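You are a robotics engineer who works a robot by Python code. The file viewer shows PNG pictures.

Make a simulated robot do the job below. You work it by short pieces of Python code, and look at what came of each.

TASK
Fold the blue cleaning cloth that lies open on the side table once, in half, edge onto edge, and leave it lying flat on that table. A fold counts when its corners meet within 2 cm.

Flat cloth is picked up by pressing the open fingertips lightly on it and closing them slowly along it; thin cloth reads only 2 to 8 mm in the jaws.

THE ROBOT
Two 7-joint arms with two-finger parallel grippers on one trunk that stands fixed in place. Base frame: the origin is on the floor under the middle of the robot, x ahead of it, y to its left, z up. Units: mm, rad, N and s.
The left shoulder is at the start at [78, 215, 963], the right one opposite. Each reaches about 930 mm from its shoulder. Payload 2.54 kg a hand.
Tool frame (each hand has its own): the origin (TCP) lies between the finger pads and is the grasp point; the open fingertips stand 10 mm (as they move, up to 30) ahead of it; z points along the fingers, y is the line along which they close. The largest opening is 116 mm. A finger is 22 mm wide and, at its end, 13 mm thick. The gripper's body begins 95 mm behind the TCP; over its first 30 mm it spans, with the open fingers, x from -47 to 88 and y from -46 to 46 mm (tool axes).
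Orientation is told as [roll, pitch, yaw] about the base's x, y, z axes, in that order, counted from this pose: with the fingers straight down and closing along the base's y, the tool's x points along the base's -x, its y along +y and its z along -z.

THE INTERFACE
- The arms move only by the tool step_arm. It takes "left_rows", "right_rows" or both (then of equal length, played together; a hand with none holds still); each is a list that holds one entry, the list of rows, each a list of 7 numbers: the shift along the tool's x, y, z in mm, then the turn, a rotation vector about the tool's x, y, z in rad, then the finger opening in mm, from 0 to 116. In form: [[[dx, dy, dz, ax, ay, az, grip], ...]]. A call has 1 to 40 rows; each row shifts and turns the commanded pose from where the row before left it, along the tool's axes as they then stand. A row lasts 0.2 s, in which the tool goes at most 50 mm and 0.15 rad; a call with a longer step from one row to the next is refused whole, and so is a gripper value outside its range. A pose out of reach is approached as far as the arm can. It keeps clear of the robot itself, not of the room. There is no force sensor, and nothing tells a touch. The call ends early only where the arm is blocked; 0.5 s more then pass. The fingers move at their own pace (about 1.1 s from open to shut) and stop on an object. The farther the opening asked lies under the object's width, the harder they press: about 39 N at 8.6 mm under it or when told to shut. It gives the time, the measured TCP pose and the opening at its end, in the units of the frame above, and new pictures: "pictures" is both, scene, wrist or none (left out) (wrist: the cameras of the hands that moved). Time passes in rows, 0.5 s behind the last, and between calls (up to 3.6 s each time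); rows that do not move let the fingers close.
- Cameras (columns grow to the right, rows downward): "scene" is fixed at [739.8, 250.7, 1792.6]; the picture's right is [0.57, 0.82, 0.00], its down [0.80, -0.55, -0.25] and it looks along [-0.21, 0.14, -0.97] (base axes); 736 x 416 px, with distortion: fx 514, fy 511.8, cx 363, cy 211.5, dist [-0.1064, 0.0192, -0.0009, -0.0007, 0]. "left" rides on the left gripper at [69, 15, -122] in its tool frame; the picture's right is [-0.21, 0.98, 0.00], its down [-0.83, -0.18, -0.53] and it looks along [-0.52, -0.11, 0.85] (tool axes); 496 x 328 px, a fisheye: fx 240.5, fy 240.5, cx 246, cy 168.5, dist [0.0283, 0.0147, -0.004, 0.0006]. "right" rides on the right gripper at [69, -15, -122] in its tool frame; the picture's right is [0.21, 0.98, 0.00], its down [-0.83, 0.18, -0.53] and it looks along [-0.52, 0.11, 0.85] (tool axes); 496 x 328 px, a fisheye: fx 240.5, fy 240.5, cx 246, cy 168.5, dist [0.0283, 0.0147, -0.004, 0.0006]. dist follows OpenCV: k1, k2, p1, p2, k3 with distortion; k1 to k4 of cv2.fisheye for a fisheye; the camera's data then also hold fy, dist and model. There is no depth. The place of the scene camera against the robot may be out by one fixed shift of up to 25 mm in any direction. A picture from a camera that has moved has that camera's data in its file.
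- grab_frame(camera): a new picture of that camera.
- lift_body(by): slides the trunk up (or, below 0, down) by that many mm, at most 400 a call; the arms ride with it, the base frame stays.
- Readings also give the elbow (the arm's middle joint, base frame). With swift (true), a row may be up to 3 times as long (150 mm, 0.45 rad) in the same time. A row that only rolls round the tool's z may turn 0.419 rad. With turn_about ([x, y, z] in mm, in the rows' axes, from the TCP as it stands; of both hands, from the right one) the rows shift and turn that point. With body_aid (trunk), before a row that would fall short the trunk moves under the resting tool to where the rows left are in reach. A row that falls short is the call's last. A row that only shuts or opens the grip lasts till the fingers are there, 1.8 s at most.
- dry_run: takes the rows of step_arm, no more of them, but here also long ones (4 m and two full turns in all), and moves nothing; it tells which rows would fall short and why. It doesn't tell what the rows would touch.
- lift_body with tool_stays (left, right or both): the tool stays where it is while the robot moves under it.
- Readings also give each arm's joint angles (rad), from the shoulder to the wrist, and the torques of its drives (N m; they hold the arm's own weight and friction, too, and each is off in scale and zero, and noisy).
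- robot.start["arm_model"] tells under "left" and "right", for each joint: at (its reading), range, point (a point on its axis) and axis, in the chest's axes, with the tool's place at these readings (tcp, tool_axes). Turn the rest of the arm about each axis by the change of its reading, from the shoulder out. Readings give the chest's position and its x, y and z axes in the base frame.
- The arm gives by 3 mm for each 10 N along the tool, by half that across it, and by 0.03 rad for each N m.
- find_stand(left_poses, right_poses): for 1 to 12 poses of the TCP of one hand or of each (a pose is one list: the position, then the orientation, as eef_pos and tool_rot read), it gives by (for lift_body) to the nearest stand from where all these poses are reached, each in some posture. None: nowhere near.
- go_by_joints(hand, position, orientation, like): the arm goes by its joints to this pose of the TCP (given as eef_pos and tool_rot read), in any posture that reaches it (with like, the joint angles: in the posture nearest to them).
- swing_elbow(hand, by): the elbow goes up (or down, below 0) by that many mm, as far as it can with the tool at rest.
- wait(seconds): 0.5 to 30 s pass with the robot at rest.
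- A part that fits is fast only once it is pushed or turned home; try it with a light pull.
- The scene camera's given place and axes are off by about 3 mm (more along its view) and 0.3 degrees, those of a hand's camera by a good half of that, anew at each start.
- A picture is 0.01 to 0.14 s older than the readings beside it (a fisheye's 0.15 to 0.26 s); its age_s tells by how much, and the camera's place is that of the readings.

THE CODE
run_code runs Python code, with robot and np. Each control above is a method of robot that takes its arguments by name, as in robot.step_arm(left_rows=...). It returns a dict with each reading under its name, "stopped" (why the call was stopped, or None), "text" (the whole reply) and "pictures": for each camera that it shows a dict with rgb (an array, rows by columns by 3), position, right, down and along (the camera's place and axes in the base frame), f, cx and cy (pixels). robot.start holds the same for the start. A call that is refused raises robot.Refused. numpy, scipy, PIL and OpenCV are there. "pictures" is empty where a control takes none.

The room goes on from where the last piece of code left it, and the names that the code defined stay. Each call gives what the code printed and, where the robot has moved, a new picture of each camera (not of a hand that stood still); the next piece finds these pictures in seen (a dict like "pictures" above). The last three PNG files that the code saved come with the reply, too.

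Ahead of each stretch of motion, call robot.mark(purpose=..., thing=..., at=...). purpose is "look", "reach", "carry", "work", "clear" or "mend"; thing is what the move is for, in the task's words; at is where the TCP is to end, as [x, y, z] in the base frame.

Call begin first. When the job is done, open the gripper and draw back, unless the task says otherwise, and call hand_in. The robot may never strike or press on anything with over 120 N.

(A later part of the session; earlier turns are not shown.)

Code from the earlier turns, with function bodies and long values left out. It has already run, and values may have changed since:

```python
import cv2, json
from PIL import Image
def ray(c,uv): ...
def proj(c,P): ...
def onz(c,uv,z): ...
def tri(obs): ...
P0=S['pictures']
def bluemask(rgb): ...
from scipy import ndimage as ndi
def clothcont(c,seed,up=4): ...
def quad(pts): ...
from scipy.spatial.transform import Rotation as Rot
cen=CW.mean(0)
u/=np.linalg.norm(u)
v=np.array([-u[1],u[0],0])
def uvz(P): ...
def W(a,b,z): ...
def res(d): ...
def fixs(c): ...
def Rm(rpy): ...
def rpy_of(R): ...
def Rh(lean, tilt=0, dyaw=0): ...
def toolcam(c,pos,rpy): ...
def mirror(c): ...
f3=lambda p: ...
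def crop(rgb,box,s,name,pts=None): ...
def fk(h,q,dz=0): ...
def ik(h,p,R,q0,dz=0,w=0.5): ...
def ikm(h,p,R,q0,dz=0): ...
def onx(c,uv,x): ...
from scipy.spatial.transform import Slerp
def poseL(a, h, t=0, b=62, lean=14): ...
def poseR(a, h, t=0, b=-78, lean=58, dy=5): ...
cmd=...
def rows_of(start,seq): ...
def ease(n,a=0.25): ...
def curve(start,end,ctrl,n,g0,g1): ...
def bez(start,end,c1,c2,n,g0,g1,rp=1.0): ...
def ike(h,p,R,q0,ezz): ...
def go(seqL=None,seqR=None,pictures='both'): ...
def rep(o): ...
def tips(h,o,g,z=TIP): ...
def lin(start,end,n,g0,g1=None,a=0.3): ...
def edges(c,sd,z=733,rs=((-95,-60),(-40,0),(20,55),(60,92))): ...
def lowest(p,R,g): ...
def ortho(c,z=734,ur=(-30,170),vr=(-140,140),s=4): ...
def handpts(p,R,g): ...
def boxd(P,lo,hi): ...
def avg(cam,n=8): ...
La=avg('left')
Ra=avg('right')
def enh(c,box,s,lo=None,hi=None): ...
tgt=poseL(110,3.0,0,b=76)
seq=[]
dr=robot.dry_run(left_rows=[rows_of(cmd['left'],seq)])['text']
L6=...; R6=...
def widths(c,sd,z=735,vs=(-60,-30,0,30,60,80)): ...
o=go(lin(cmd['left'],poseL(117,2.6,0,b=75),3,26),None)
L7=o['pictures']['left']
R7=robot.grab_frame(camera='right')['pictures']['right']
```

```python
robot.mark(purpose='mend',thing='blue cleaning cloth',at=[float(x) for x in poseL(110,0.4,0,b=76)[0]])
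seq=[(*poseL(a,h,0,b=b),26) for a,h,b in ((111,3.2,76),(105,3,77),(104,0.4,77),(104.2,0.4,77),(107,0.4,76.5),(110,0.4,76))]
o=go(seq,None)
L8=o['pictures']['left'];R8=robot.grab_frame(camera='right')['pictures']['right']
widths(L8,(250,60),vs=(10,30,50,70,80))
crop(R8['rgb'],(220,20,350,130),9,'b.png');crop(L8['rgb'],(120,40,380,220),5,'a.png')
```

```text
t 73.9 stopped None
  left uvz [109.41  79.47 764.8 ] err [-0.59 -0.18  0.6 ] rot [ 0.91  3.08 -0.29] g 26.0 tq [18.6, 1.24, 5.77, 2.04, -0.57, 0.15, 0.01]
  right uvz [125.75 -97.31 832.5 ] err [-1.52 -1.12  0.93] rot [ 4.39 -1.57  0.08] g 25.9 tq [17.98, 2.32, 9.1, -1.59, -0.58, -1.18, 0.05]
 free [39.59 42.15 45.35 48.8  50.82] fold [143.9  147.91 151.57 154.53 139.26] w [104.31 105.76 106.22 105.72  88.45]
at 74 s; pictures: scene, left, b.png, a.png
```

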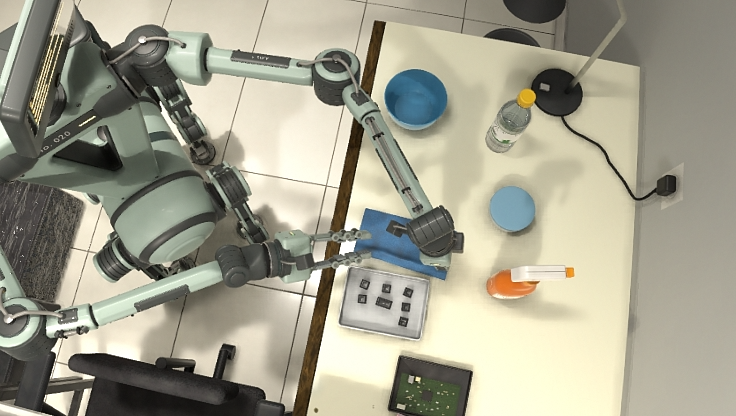

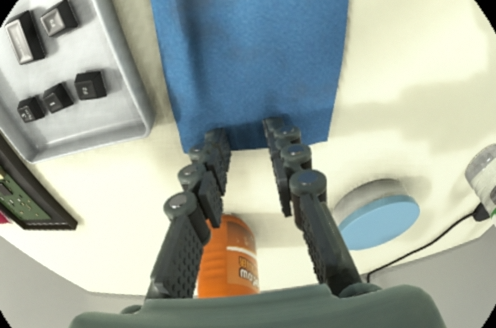

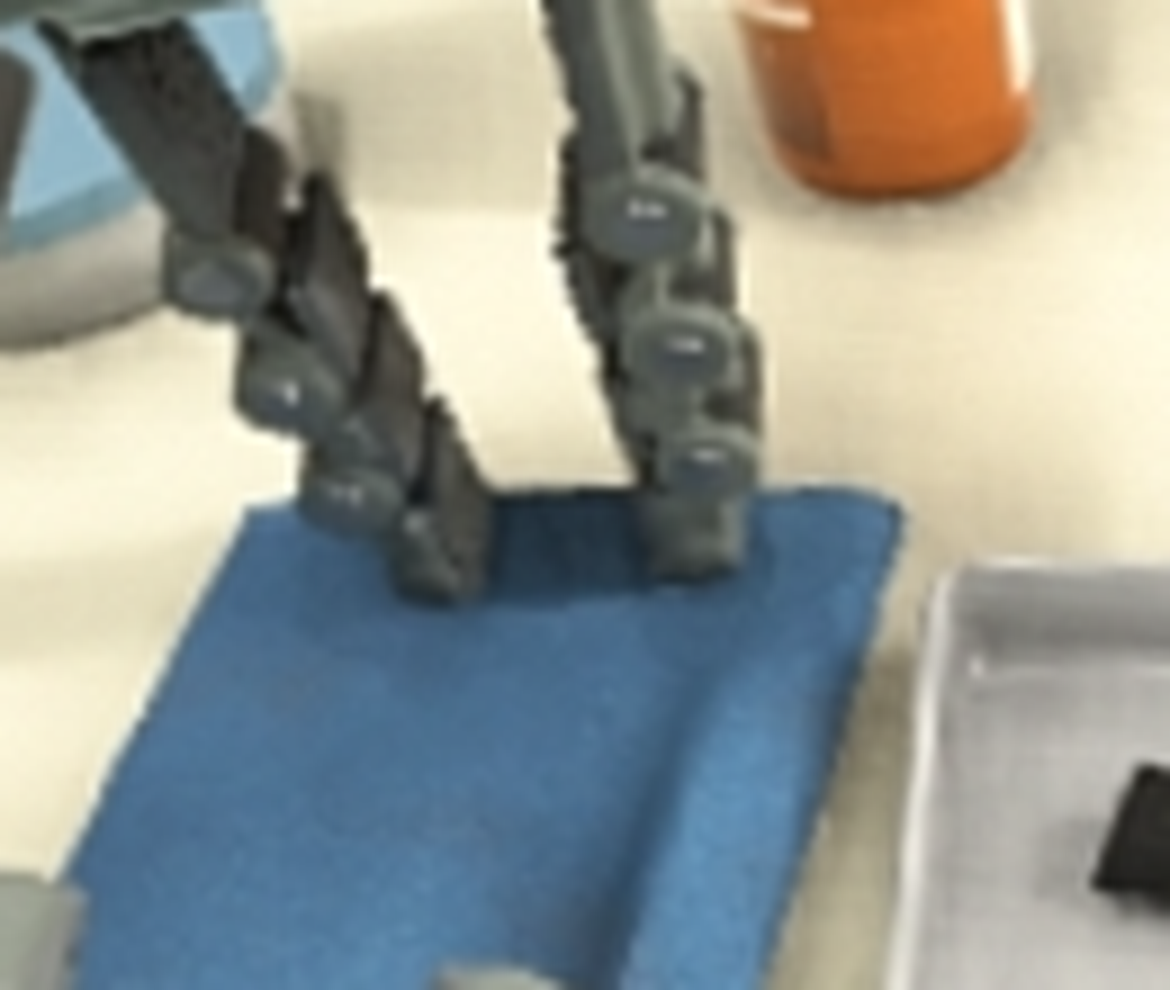

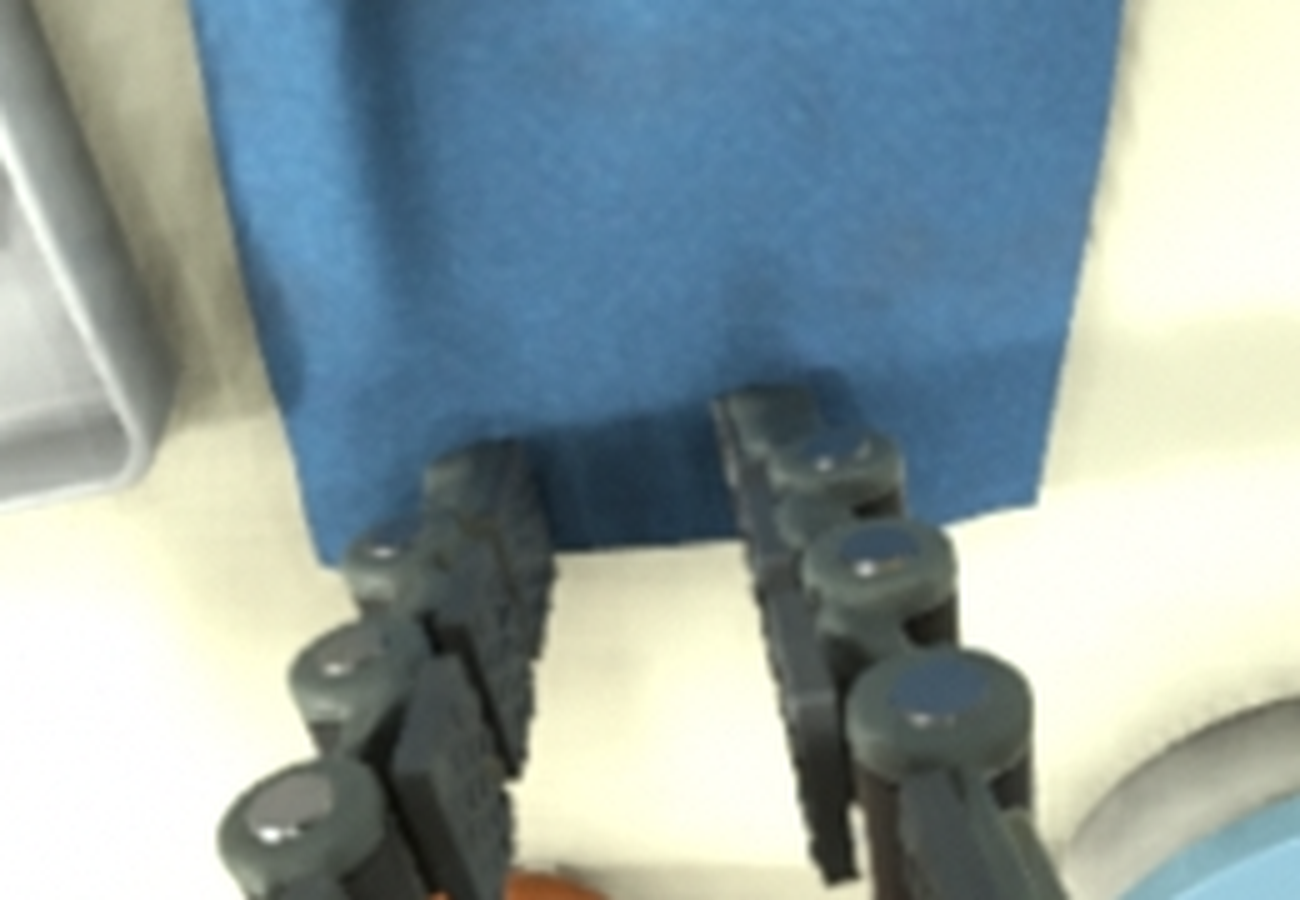

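```python
robot.mark(purpose='mend',thing='blue cleaning cloth',at=[float(x) for x in poseL(116,-1.4,0,b=75)[0]])
seq=[(*poseL(a,h,0,b=b),26) for a,h,b in ((110,-1.4,76),(111,-1.4,75.8),(113.5,-1.4,75.4),(116,-1.4,75))]
o=go(seq,None)
L9=o['pictures']['left'];R9=robot.grab_frame(camera='right')['pictures']['right']
widths(L9,(250,60),vs=(10,30,50,70,80))
crop(R9['rgb'],(220,20,350,130),9,'b.png');crop(L9['rgb'],(120,40,380,220),5,'a.png')
```

```text
t 75.0 stopped None
  left uvz [116.06  78.26 764.  ] err [ 0.06 -0.39  1.6 ] rot [ 0.91  3.08 -0.29] g 26.0 tq [17.56, 0.68, 5.09, 2.26, -0.34, 0.25, 0.05]
  right uvz [125.8  -97.53 832.7 ] err [-1.46 -1.34  1.13] rot [ 4.6  -2.55  1.08] g 25.9 tq [18.09, 1.96, 8.98, -1.61, -0.59, -1.16, 0.06]
 free [40.51 42.97 46.26 51.26 53.4 ] fold [144.99 149.87 154.46 136.07 147.45] w [104.48 106.9  108.2   84.81  94.06]
at 75 s; pictures: scene, left, b.png, a.png
```

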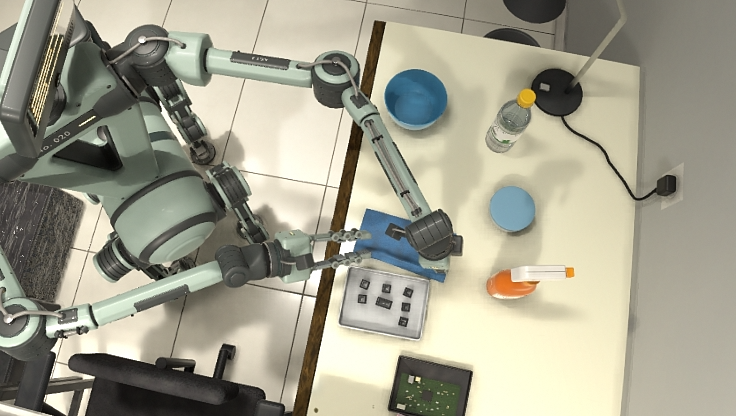

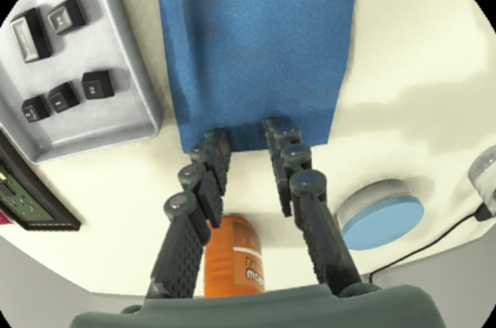

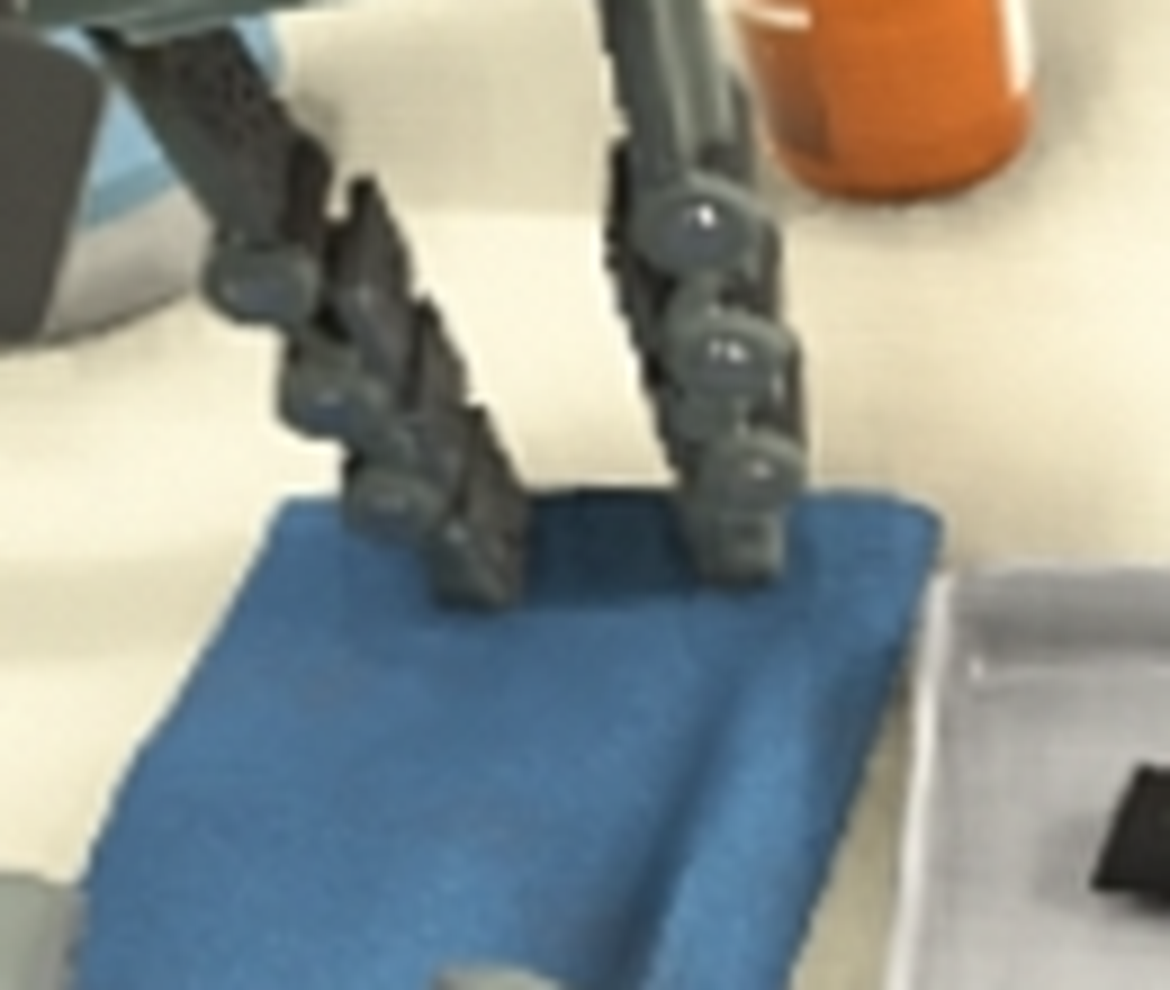

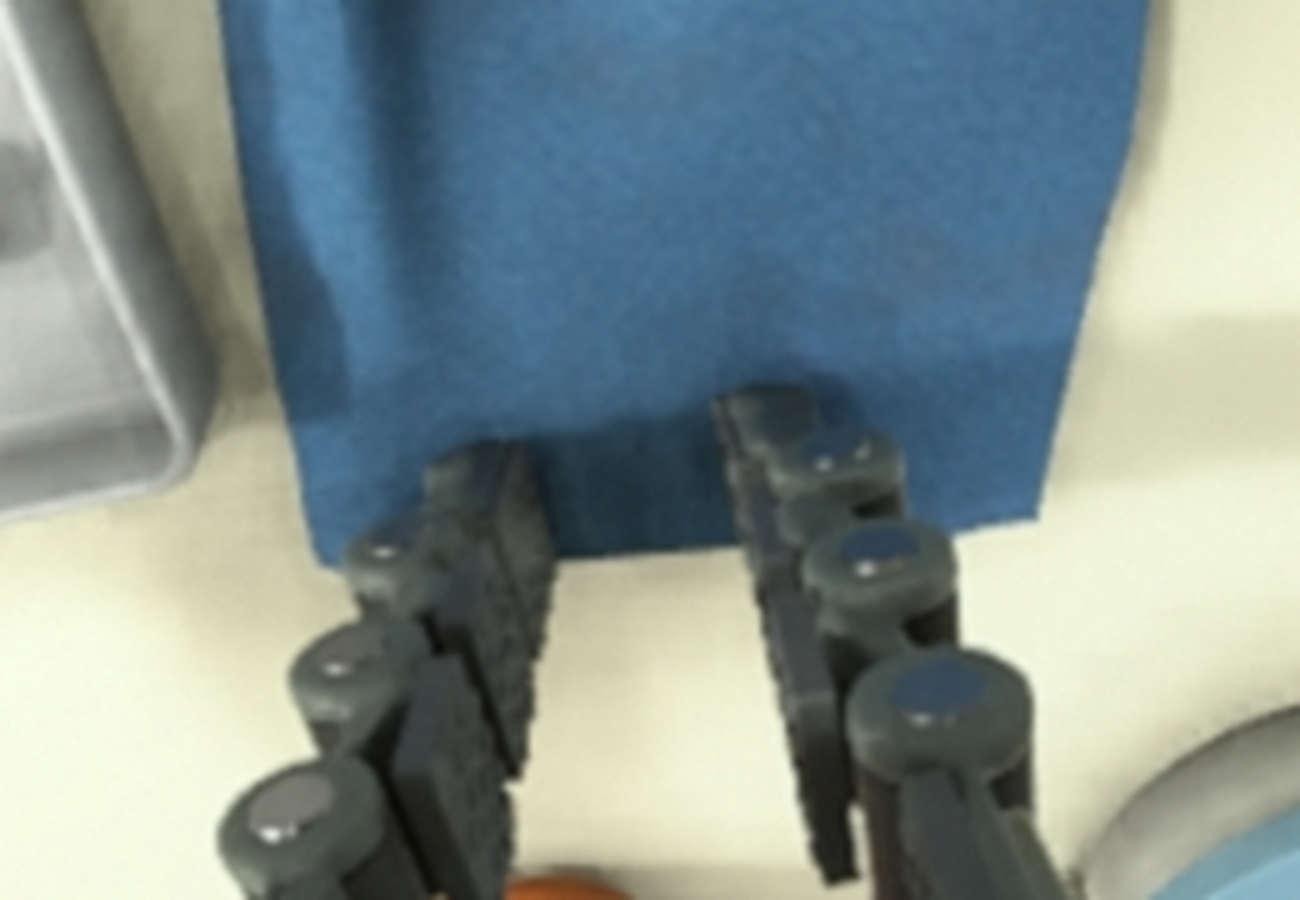

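```python
Lb=avg('left');Rb=avg('right')
def big(c,box,s): return np.clip(cv2.resize(c['rgb'][box[1]:box[3],box[0]:box[2]].astype(np.float32),None,fx=s,fy=s,interpolation=cv2.INTER_CUBIC),0,255).astype(np.uint8)
Image.fromarray(np.vstack([big(Ra,(225,65,335,115),12),big(Rb,(225,65,335,115),12)])).save('a.png')
Image.fromarray(enh(Lb,(155,0,365,160),6)).save('b.png')
Image.fromarray(ortho(fixs(avg('scene',4)),734,(0,190)).clip(0,255).astype(np.uint8)).save('c.png')
```

```text
left noise 5.9946594
right noise 3.6350827
scene noise 0.61738735
at 75 s; pictures: a.png, b.png, c.png
```

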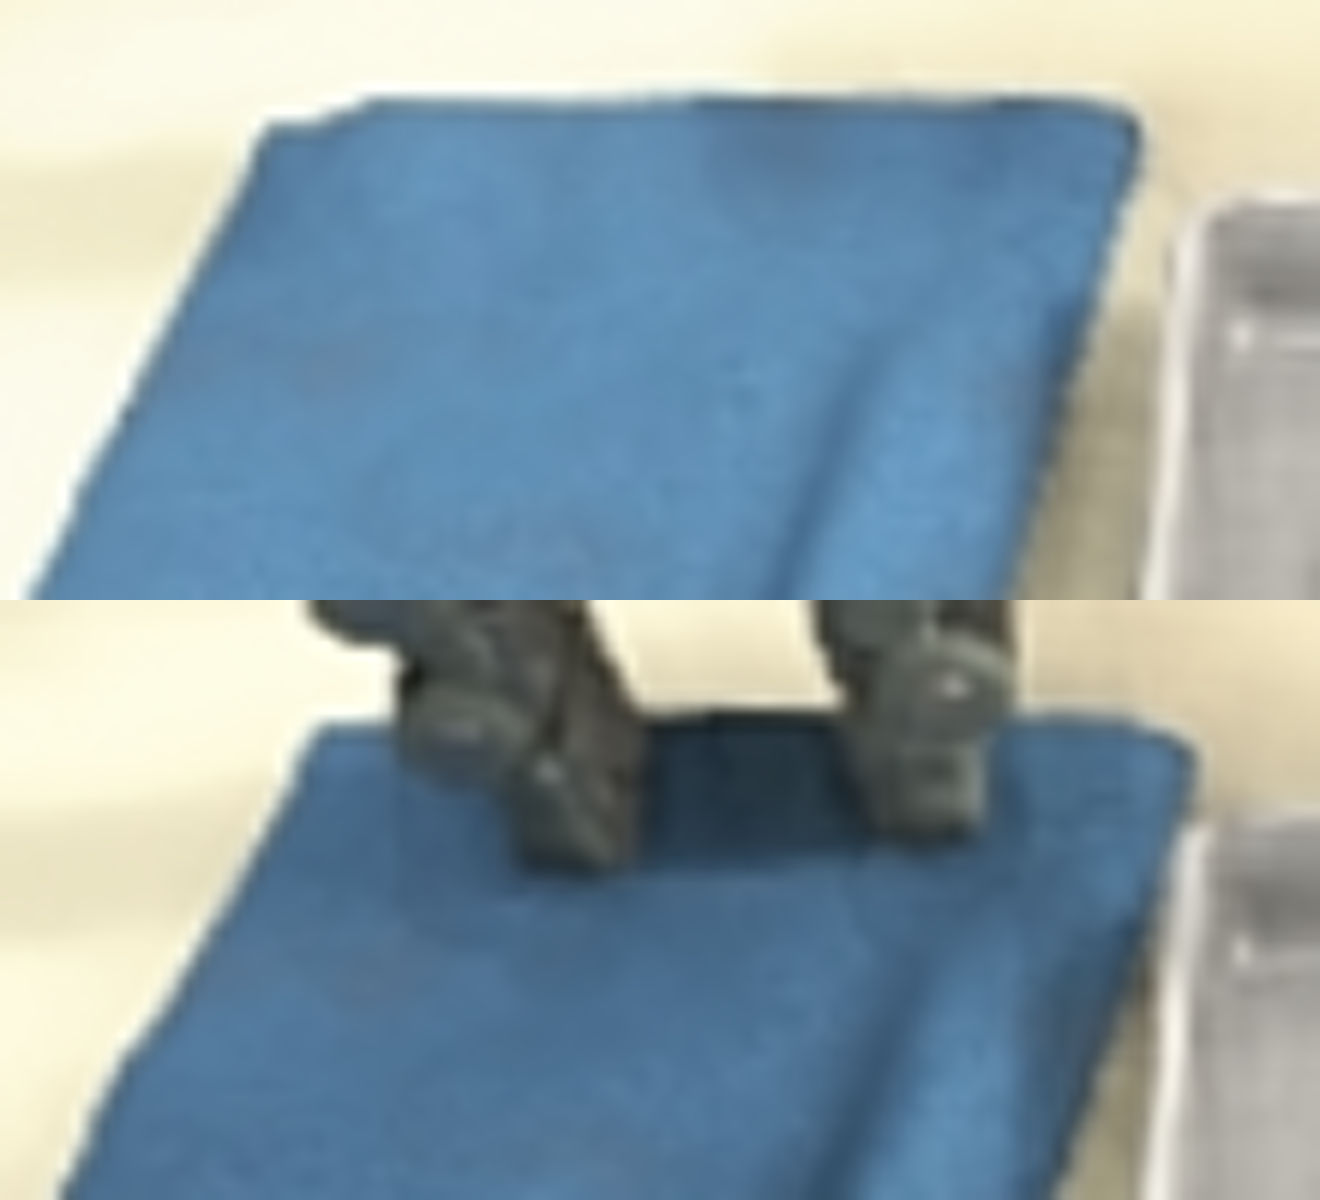

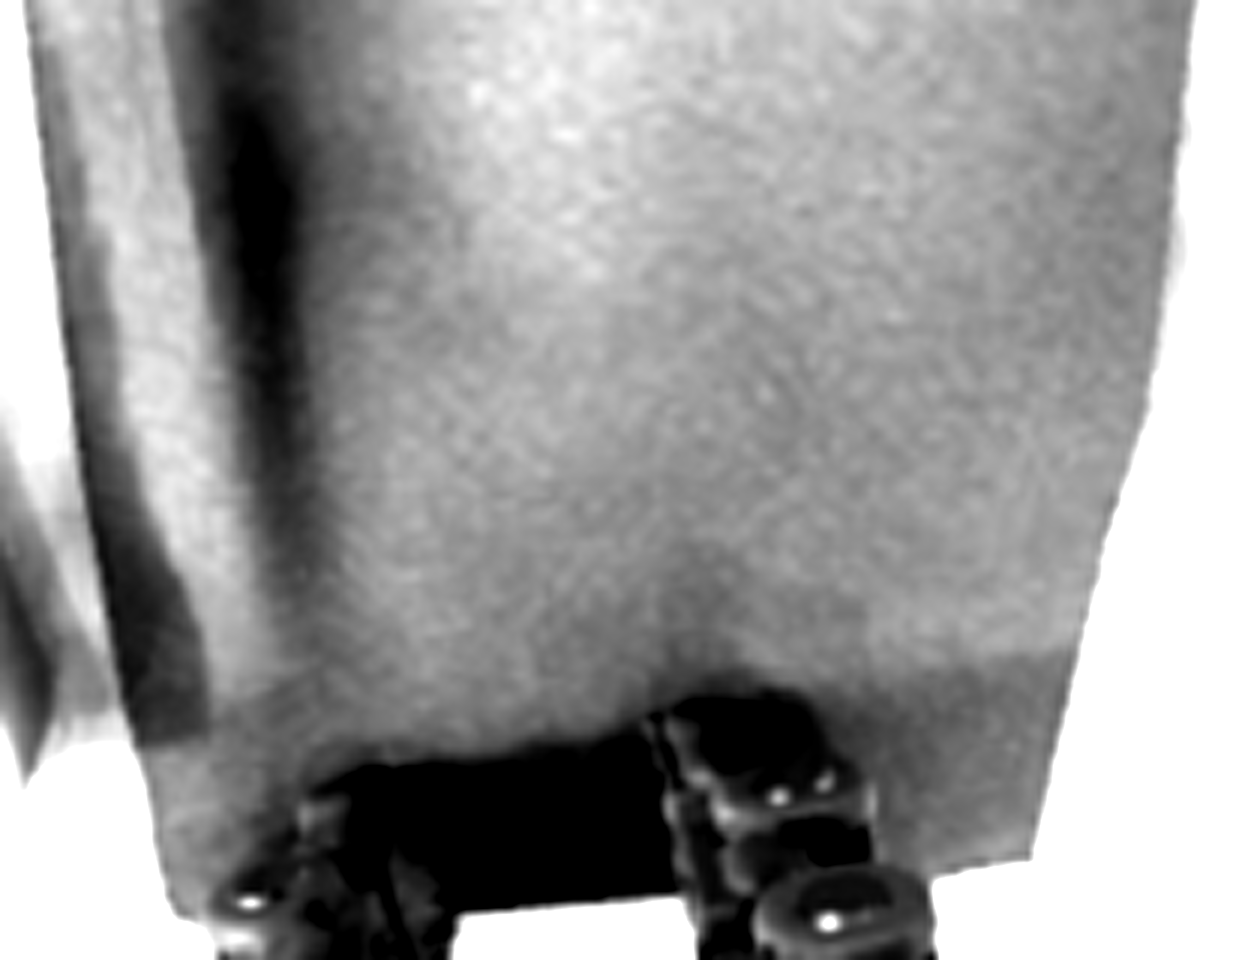

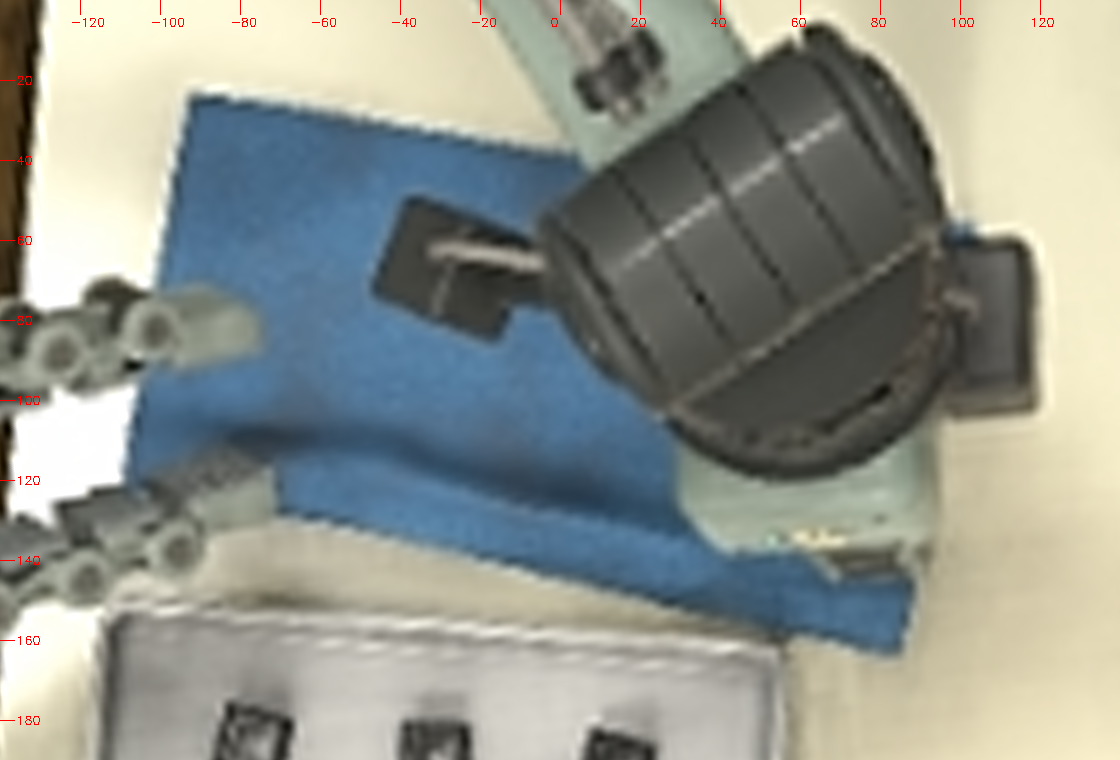

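```python
robot.mark(purpose='mend',thing='blue cleaning cloth',at=[float(x) for x in poseL(30,3,0,b=88)[0]])
seq=[(*poseL(a,h,0,b=b),26) for a,h,b in ((113.5,-1.4,75.4),(110.5,-1.4,76),(108,-1.4,76.4),(108,4,76.4),(102,12,77.5),(84,16,80),(62,16,83.5),(44,13,86),(33,8,87.5),(30,4,88))]
o=go(seq,None)
L10=o['pictures']['left'];R10=robot.grab_frame(camera='right')['pictures']['right']
widths(L10,(200,60),vs=(10,30,50,70,80,88))
p=np.array(o['left_eef_pos']);R=Rm(o['left_tool_rot'])
pts=[p+R@[11,y,31] for y in(-26,-13,13,26)];print(uvz(np.array(pts)))
crop(R10['rgb'],(190,20,340,130),8,'b.png');crop(L10['rgb'],(70,40,330,220),5,'a.png',proj(L10,pts))
```

```text
t 77.3 stopped None
  left uvz [ 30.08  92.05 767.3 ] err [ 0.08  0.39 -0.5 ] rot [-1.65  0.16 -2.26] g 26.0 tq [15.86, 1.51, 6.36, 2.06, -0.44, 0.21, -0.04]
  right uvz [125.82 -97.25 832.5 ] err [-1.44 -1.05  0.93] rot [ 3.97 -2.69 -0.68] g 25.9 tq [17.91, 1.64, 9.0, -1.7, -0.67, -1.1, 0.1]
 free [34.46 37.   39.84 42.69 44.11 51.43] fold [136.03 140.72 143.91 147.13 149.72 145.72] w [101.57 103.72 104.07 104.43 105.61  94.29]
[[ 56.11  88.77 734.59]
 [ 43.11  88.8  734.58]
 [ 17.11  88.86 734.55]
 [  4.11  88.89 734.54]]
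at 77 s; pictures: scene, left, b.png, a.png
```

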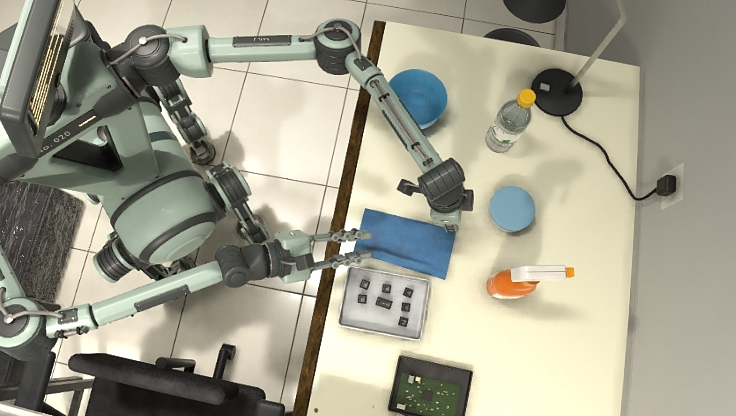

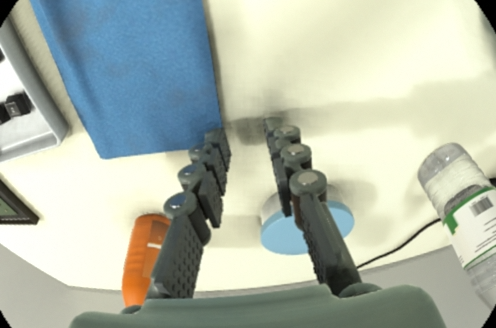

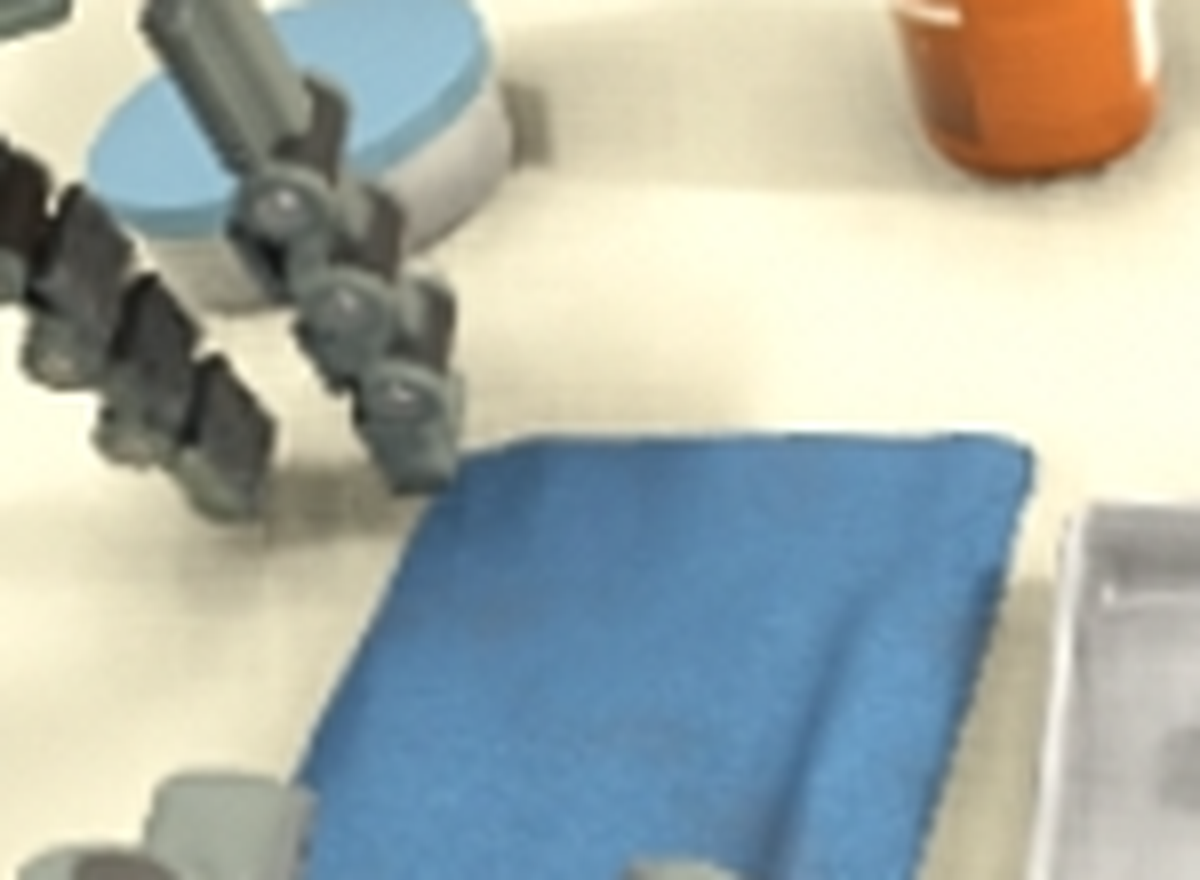

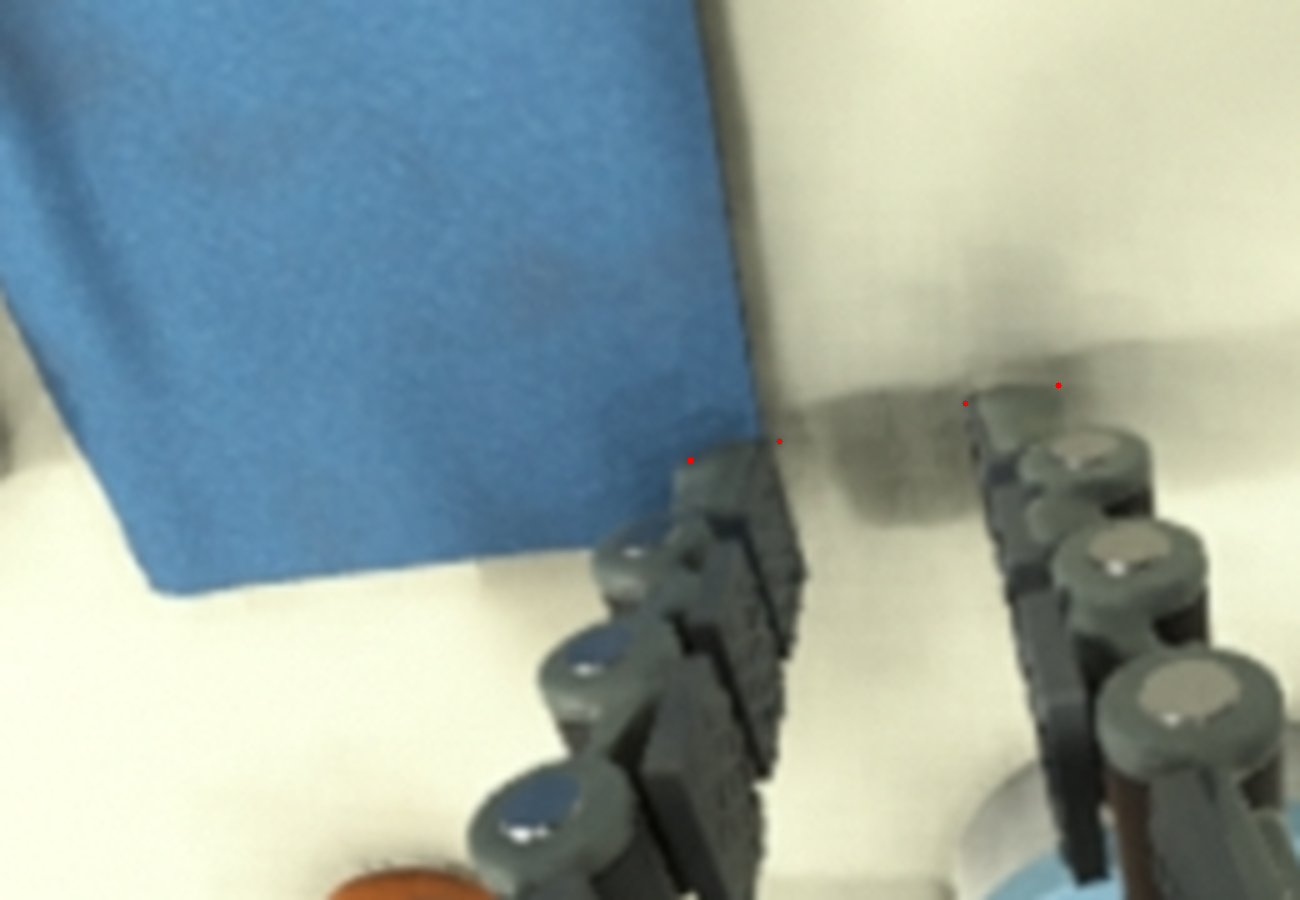

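```python
S10=fixs(avg('scene',4));Lc=avg('left',6)
Image.fromarray(ortho(S10,734,(0,190)).clip(0,255).astype(np.uint8)).save('a.png')
Image.fromarray(ortho(Lc,732.5,(0,190),(-40,140),5).clip(0,255).astype(np.uint8)).save('b.png')
def prof(c,z,b,u0,u1,ang=0):
    s=np.arange(u0,u1,0.1);P=cen+s[:,None]*u+(b-(s[:,None]-100)*np.tan(np.radians(ang)))*v;P[:,2]=z
    m=proj(c,P);f=c['rgb'].astype(float);g=ndi.map_coordinates(f[...,0],[m[:,1],m[:,0]],order=1);return s/np.cos(np.radians(ang)),g
def cross(c,z,b,uc,ang=0,r=9):
    s,g=prof(c,z,b,uc-r,uc+r,ang);a,bb=g[:25].mean(),g[-25:].mean();t=(g-a)/(bb-a);return s[0]+(s[-1]-s[0])*(1-np.clip(t,0,1).mean())
S0=fixs(P0['scene'])
for b in(-85,0,85): print('flat scene L',cross(S0,733,b,99)-cross(S0,733,b,-99))
for b in(-85,-60,-30,0,30,60,80,88):
    f0=34+0.14*b+1.5;f1=136+0.17*b-2.5
    a=cross(S10,734,b,f0,8);c=cross(S10,735,b,f1,8);print(b,round(a,1),round(c,1),round(c-a,1))
```

```text
scene noise 0.61686784
left noise 5.9436035
flat scene L 199.93381580384118
flat scene L 201.28873483730737
flat scene L 201.54343199867373
-85 24.7 121.6 96.9
-60 28.3 129.8 101.5
-30 32.2 135.4 103.1
0 35.4 141.7 106.3
30 37.9 147.1 109.2
60 44.1 151.8 107.6
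80 45.9 154.1 108.2
88 52.9 155.7 102.8
at 77 s; pictures: a.png, b.png
```

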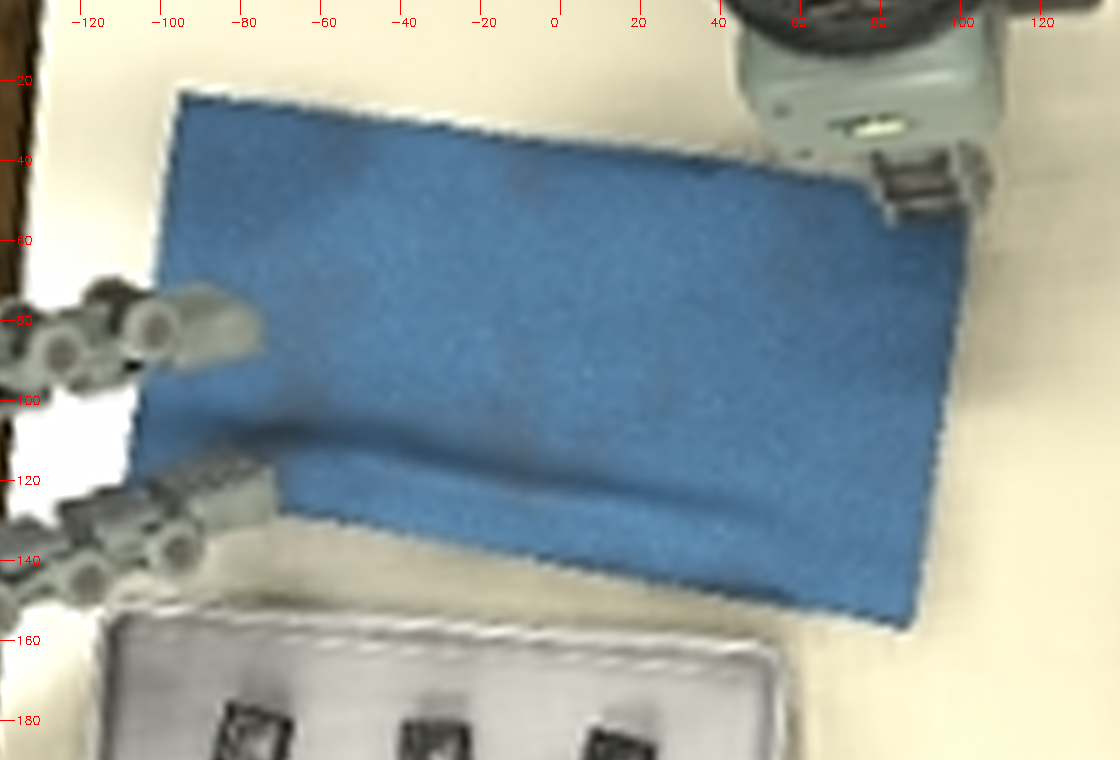

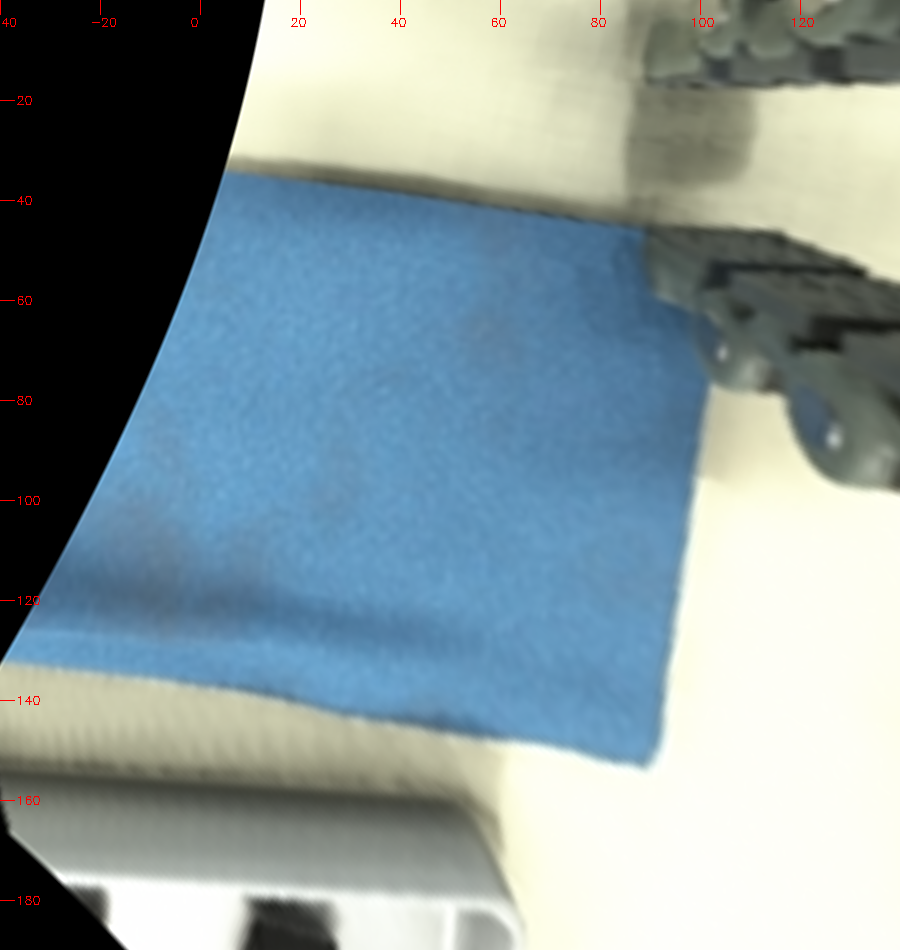

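```python
robot.mark(purpose='mend',thing='blue cleaning cloth',at=[float(x) for x in poseL(38,-3.4,0,b=86.5)[0]])
seq=[(*poseL(a,h,0,b=b),26) for a,h,b in ((28,1,88),(28,-3.4,88),(28.3,-3.4,88),(31,-3.4,87.6),(34.5,-3.4,87),(38,-3.4,86.5))]
o=go(seq,None)
L11=o['pictures']['left'];R11=robot.grab_frame(camera='right')['pictures']['right']
widths(L11,(200,60),vs=(10,30,50,70,80))
crop(R11['rgb'],(190,20,340,130),8,'b.png');crop(L11['rgb'],(70,40,330,220),5,'a.png')
Image.fromarray(ortho(fixs(o['pictures']['scene']),734,(0,190))).save('c.png')
```

```text
t 78.8 stopped None
  left uvz [ 37.53  89.94 761.3 ] err [-0.47 -0.22  0.9 ] rot [-1.01  0.89  1.99] g 26.0 tq [14.6, 0.94, 5.26, 2.15, -0.22, 0.07, 0.02]
  right uvz [125.8  -97.53 832.7 ] err [-1.46 -1.34  1.13] rot [ 4.39 -1.58 -0.92] g 25.9 tq [18.35, 2.12, 8.95, -1.69, -0.57, -1.19, 0.04]
 free [37.16 39.61 42.62 45.95 49.48] fold [138.81 143.57 146.79 149.95 152.54] w [101.65 103.96 104.17 104.   103.06]
at 79 s; pictures: scene, left, b.png, a.png, c.png
```

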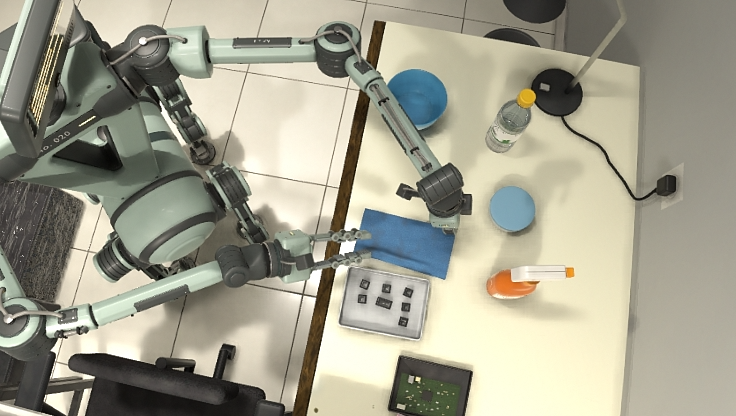

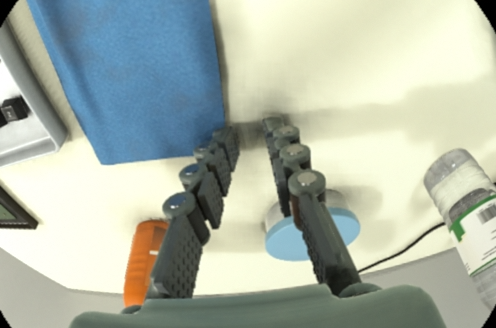

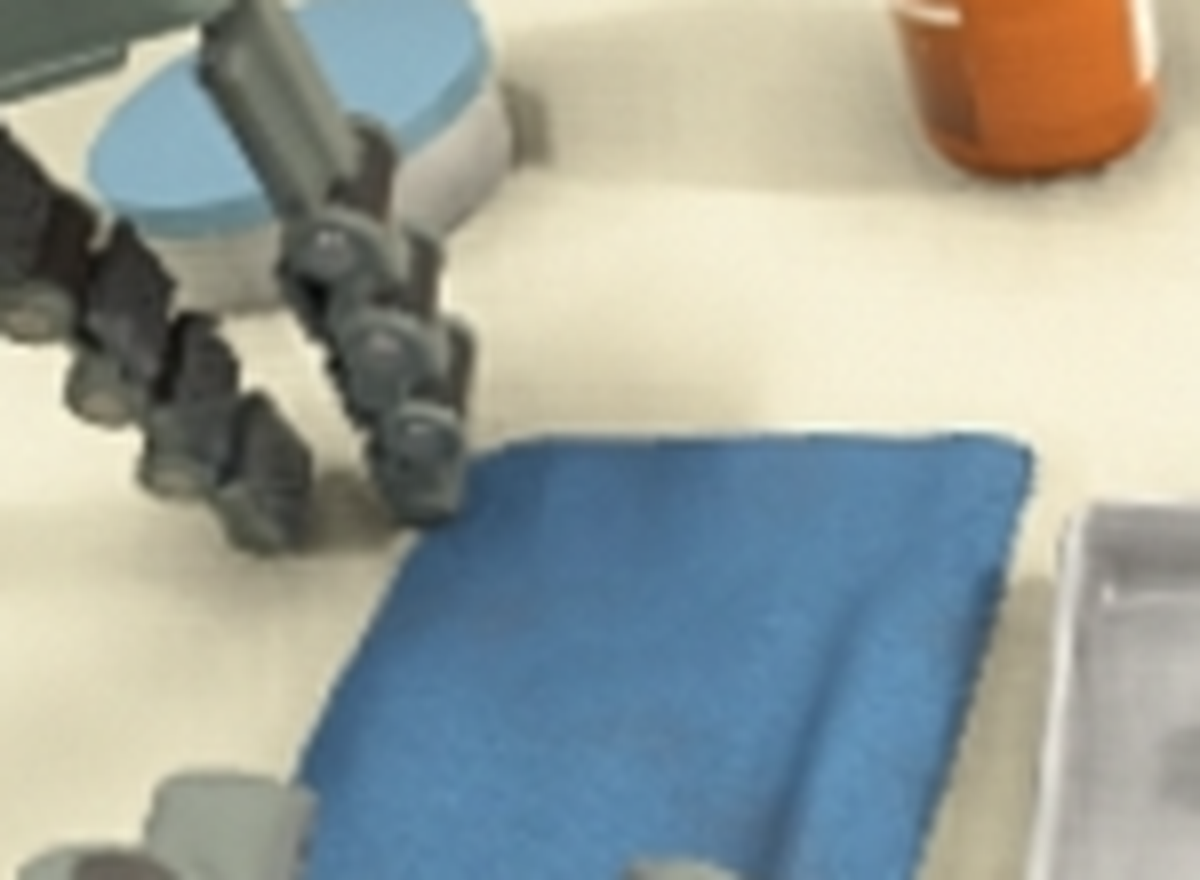

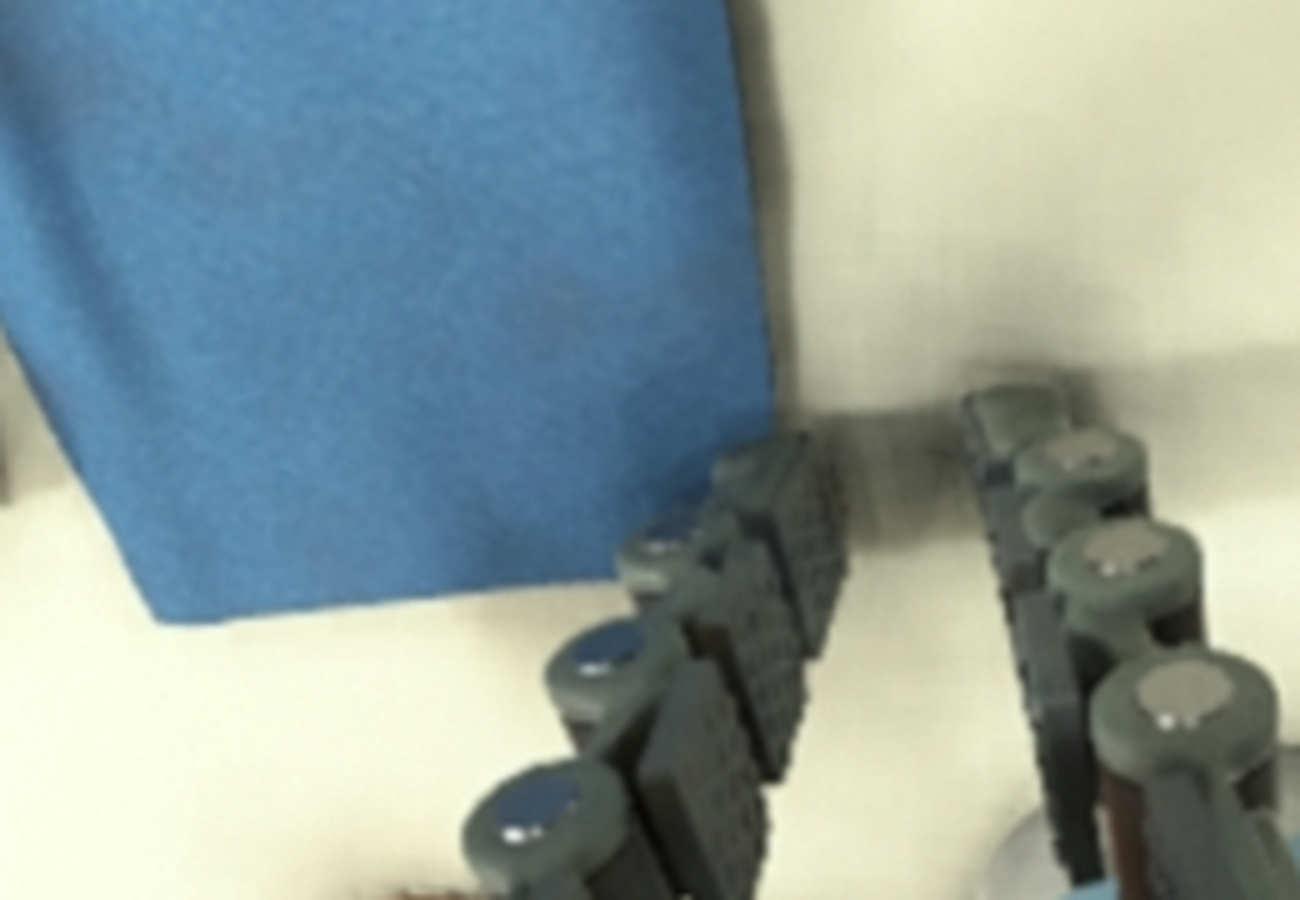

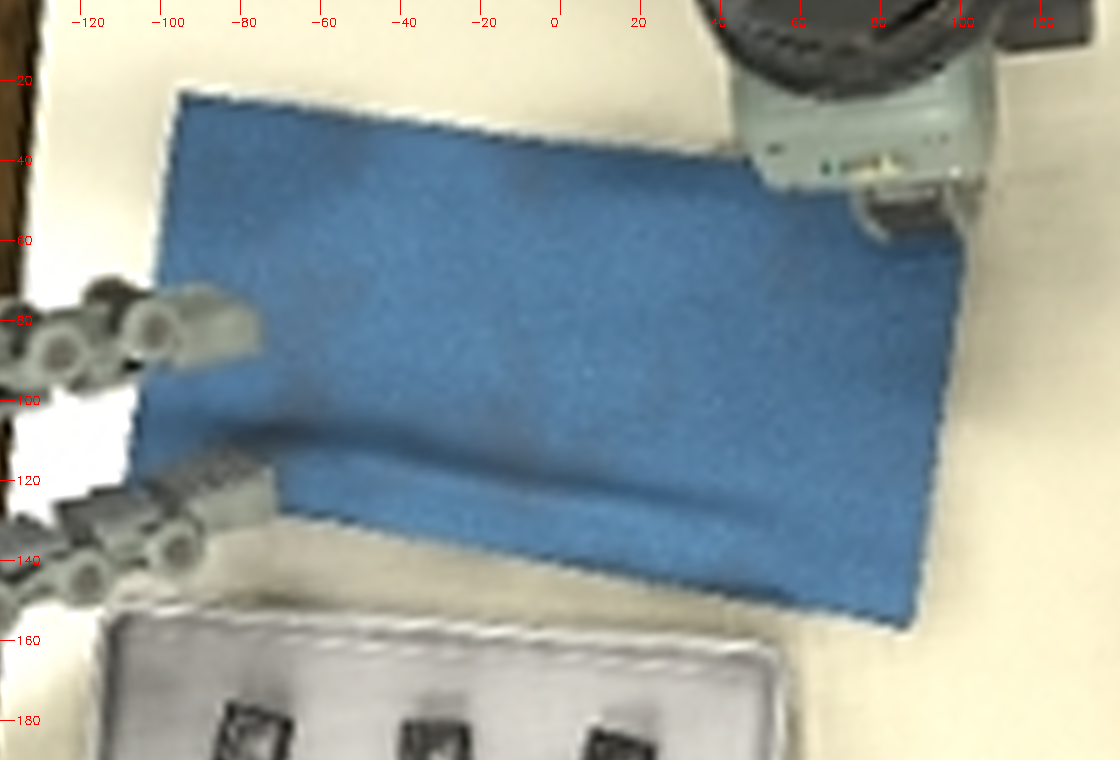

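```python
robot.mark(purpose='mend',thing='blue cleaning cloth',at=[float(x) for x in poseL(45,-2.8,0,b=85.5)[0]])
seq=[(*poseL(a,h,0,b=b),26) for a,h,b in ((40,-3.1,86.2),(42.5,-2.8,85.8),(45,-2.8,85.5))]
o=go(seq,None)
L12=o['pictures']['left'];R12=robot.grab_frame(camera='right')['pictures']['right']
widths(L12,(200,60),vs=(10,30,50,70,80))
crop(R12['rgb'],(190,20,340,130),8,'b.png');crop(L12['rgb'],(70,40,330,220),5,'a.png')
Image.fromarray(ortho(fixs(o['pictures']['scene']),734,(0,190))).save('c.png')
```

```text
t 79.9 stopped None
  left uvz [ 46.19  89.16 762.9 ] err [1.19 0.   1.9 ] rot [0.27 2.35 0.47] g 26.0 tq [14.68, 1.94, 6.0, 2.59, -0.32, 0.31, 0.05]
  right uvz [125.74 -97.45 832.7 ] err [-1.53 -1.26  1.13] rot [ 3.33 -2.83 -2.44] g 25.9 tq [18.33, 2.09, 8.86, -1.72, -0.54, -1.17, 0.03]
 free [38.03 41.4  46.09 52.66 59.65] fold [140.52 145.92 149.82 153.42 156.37] w [102.49 104.52 103.72 100.76  96.72]
at 80 s; pictures: scene, left, b.png, a.png, c.png
```

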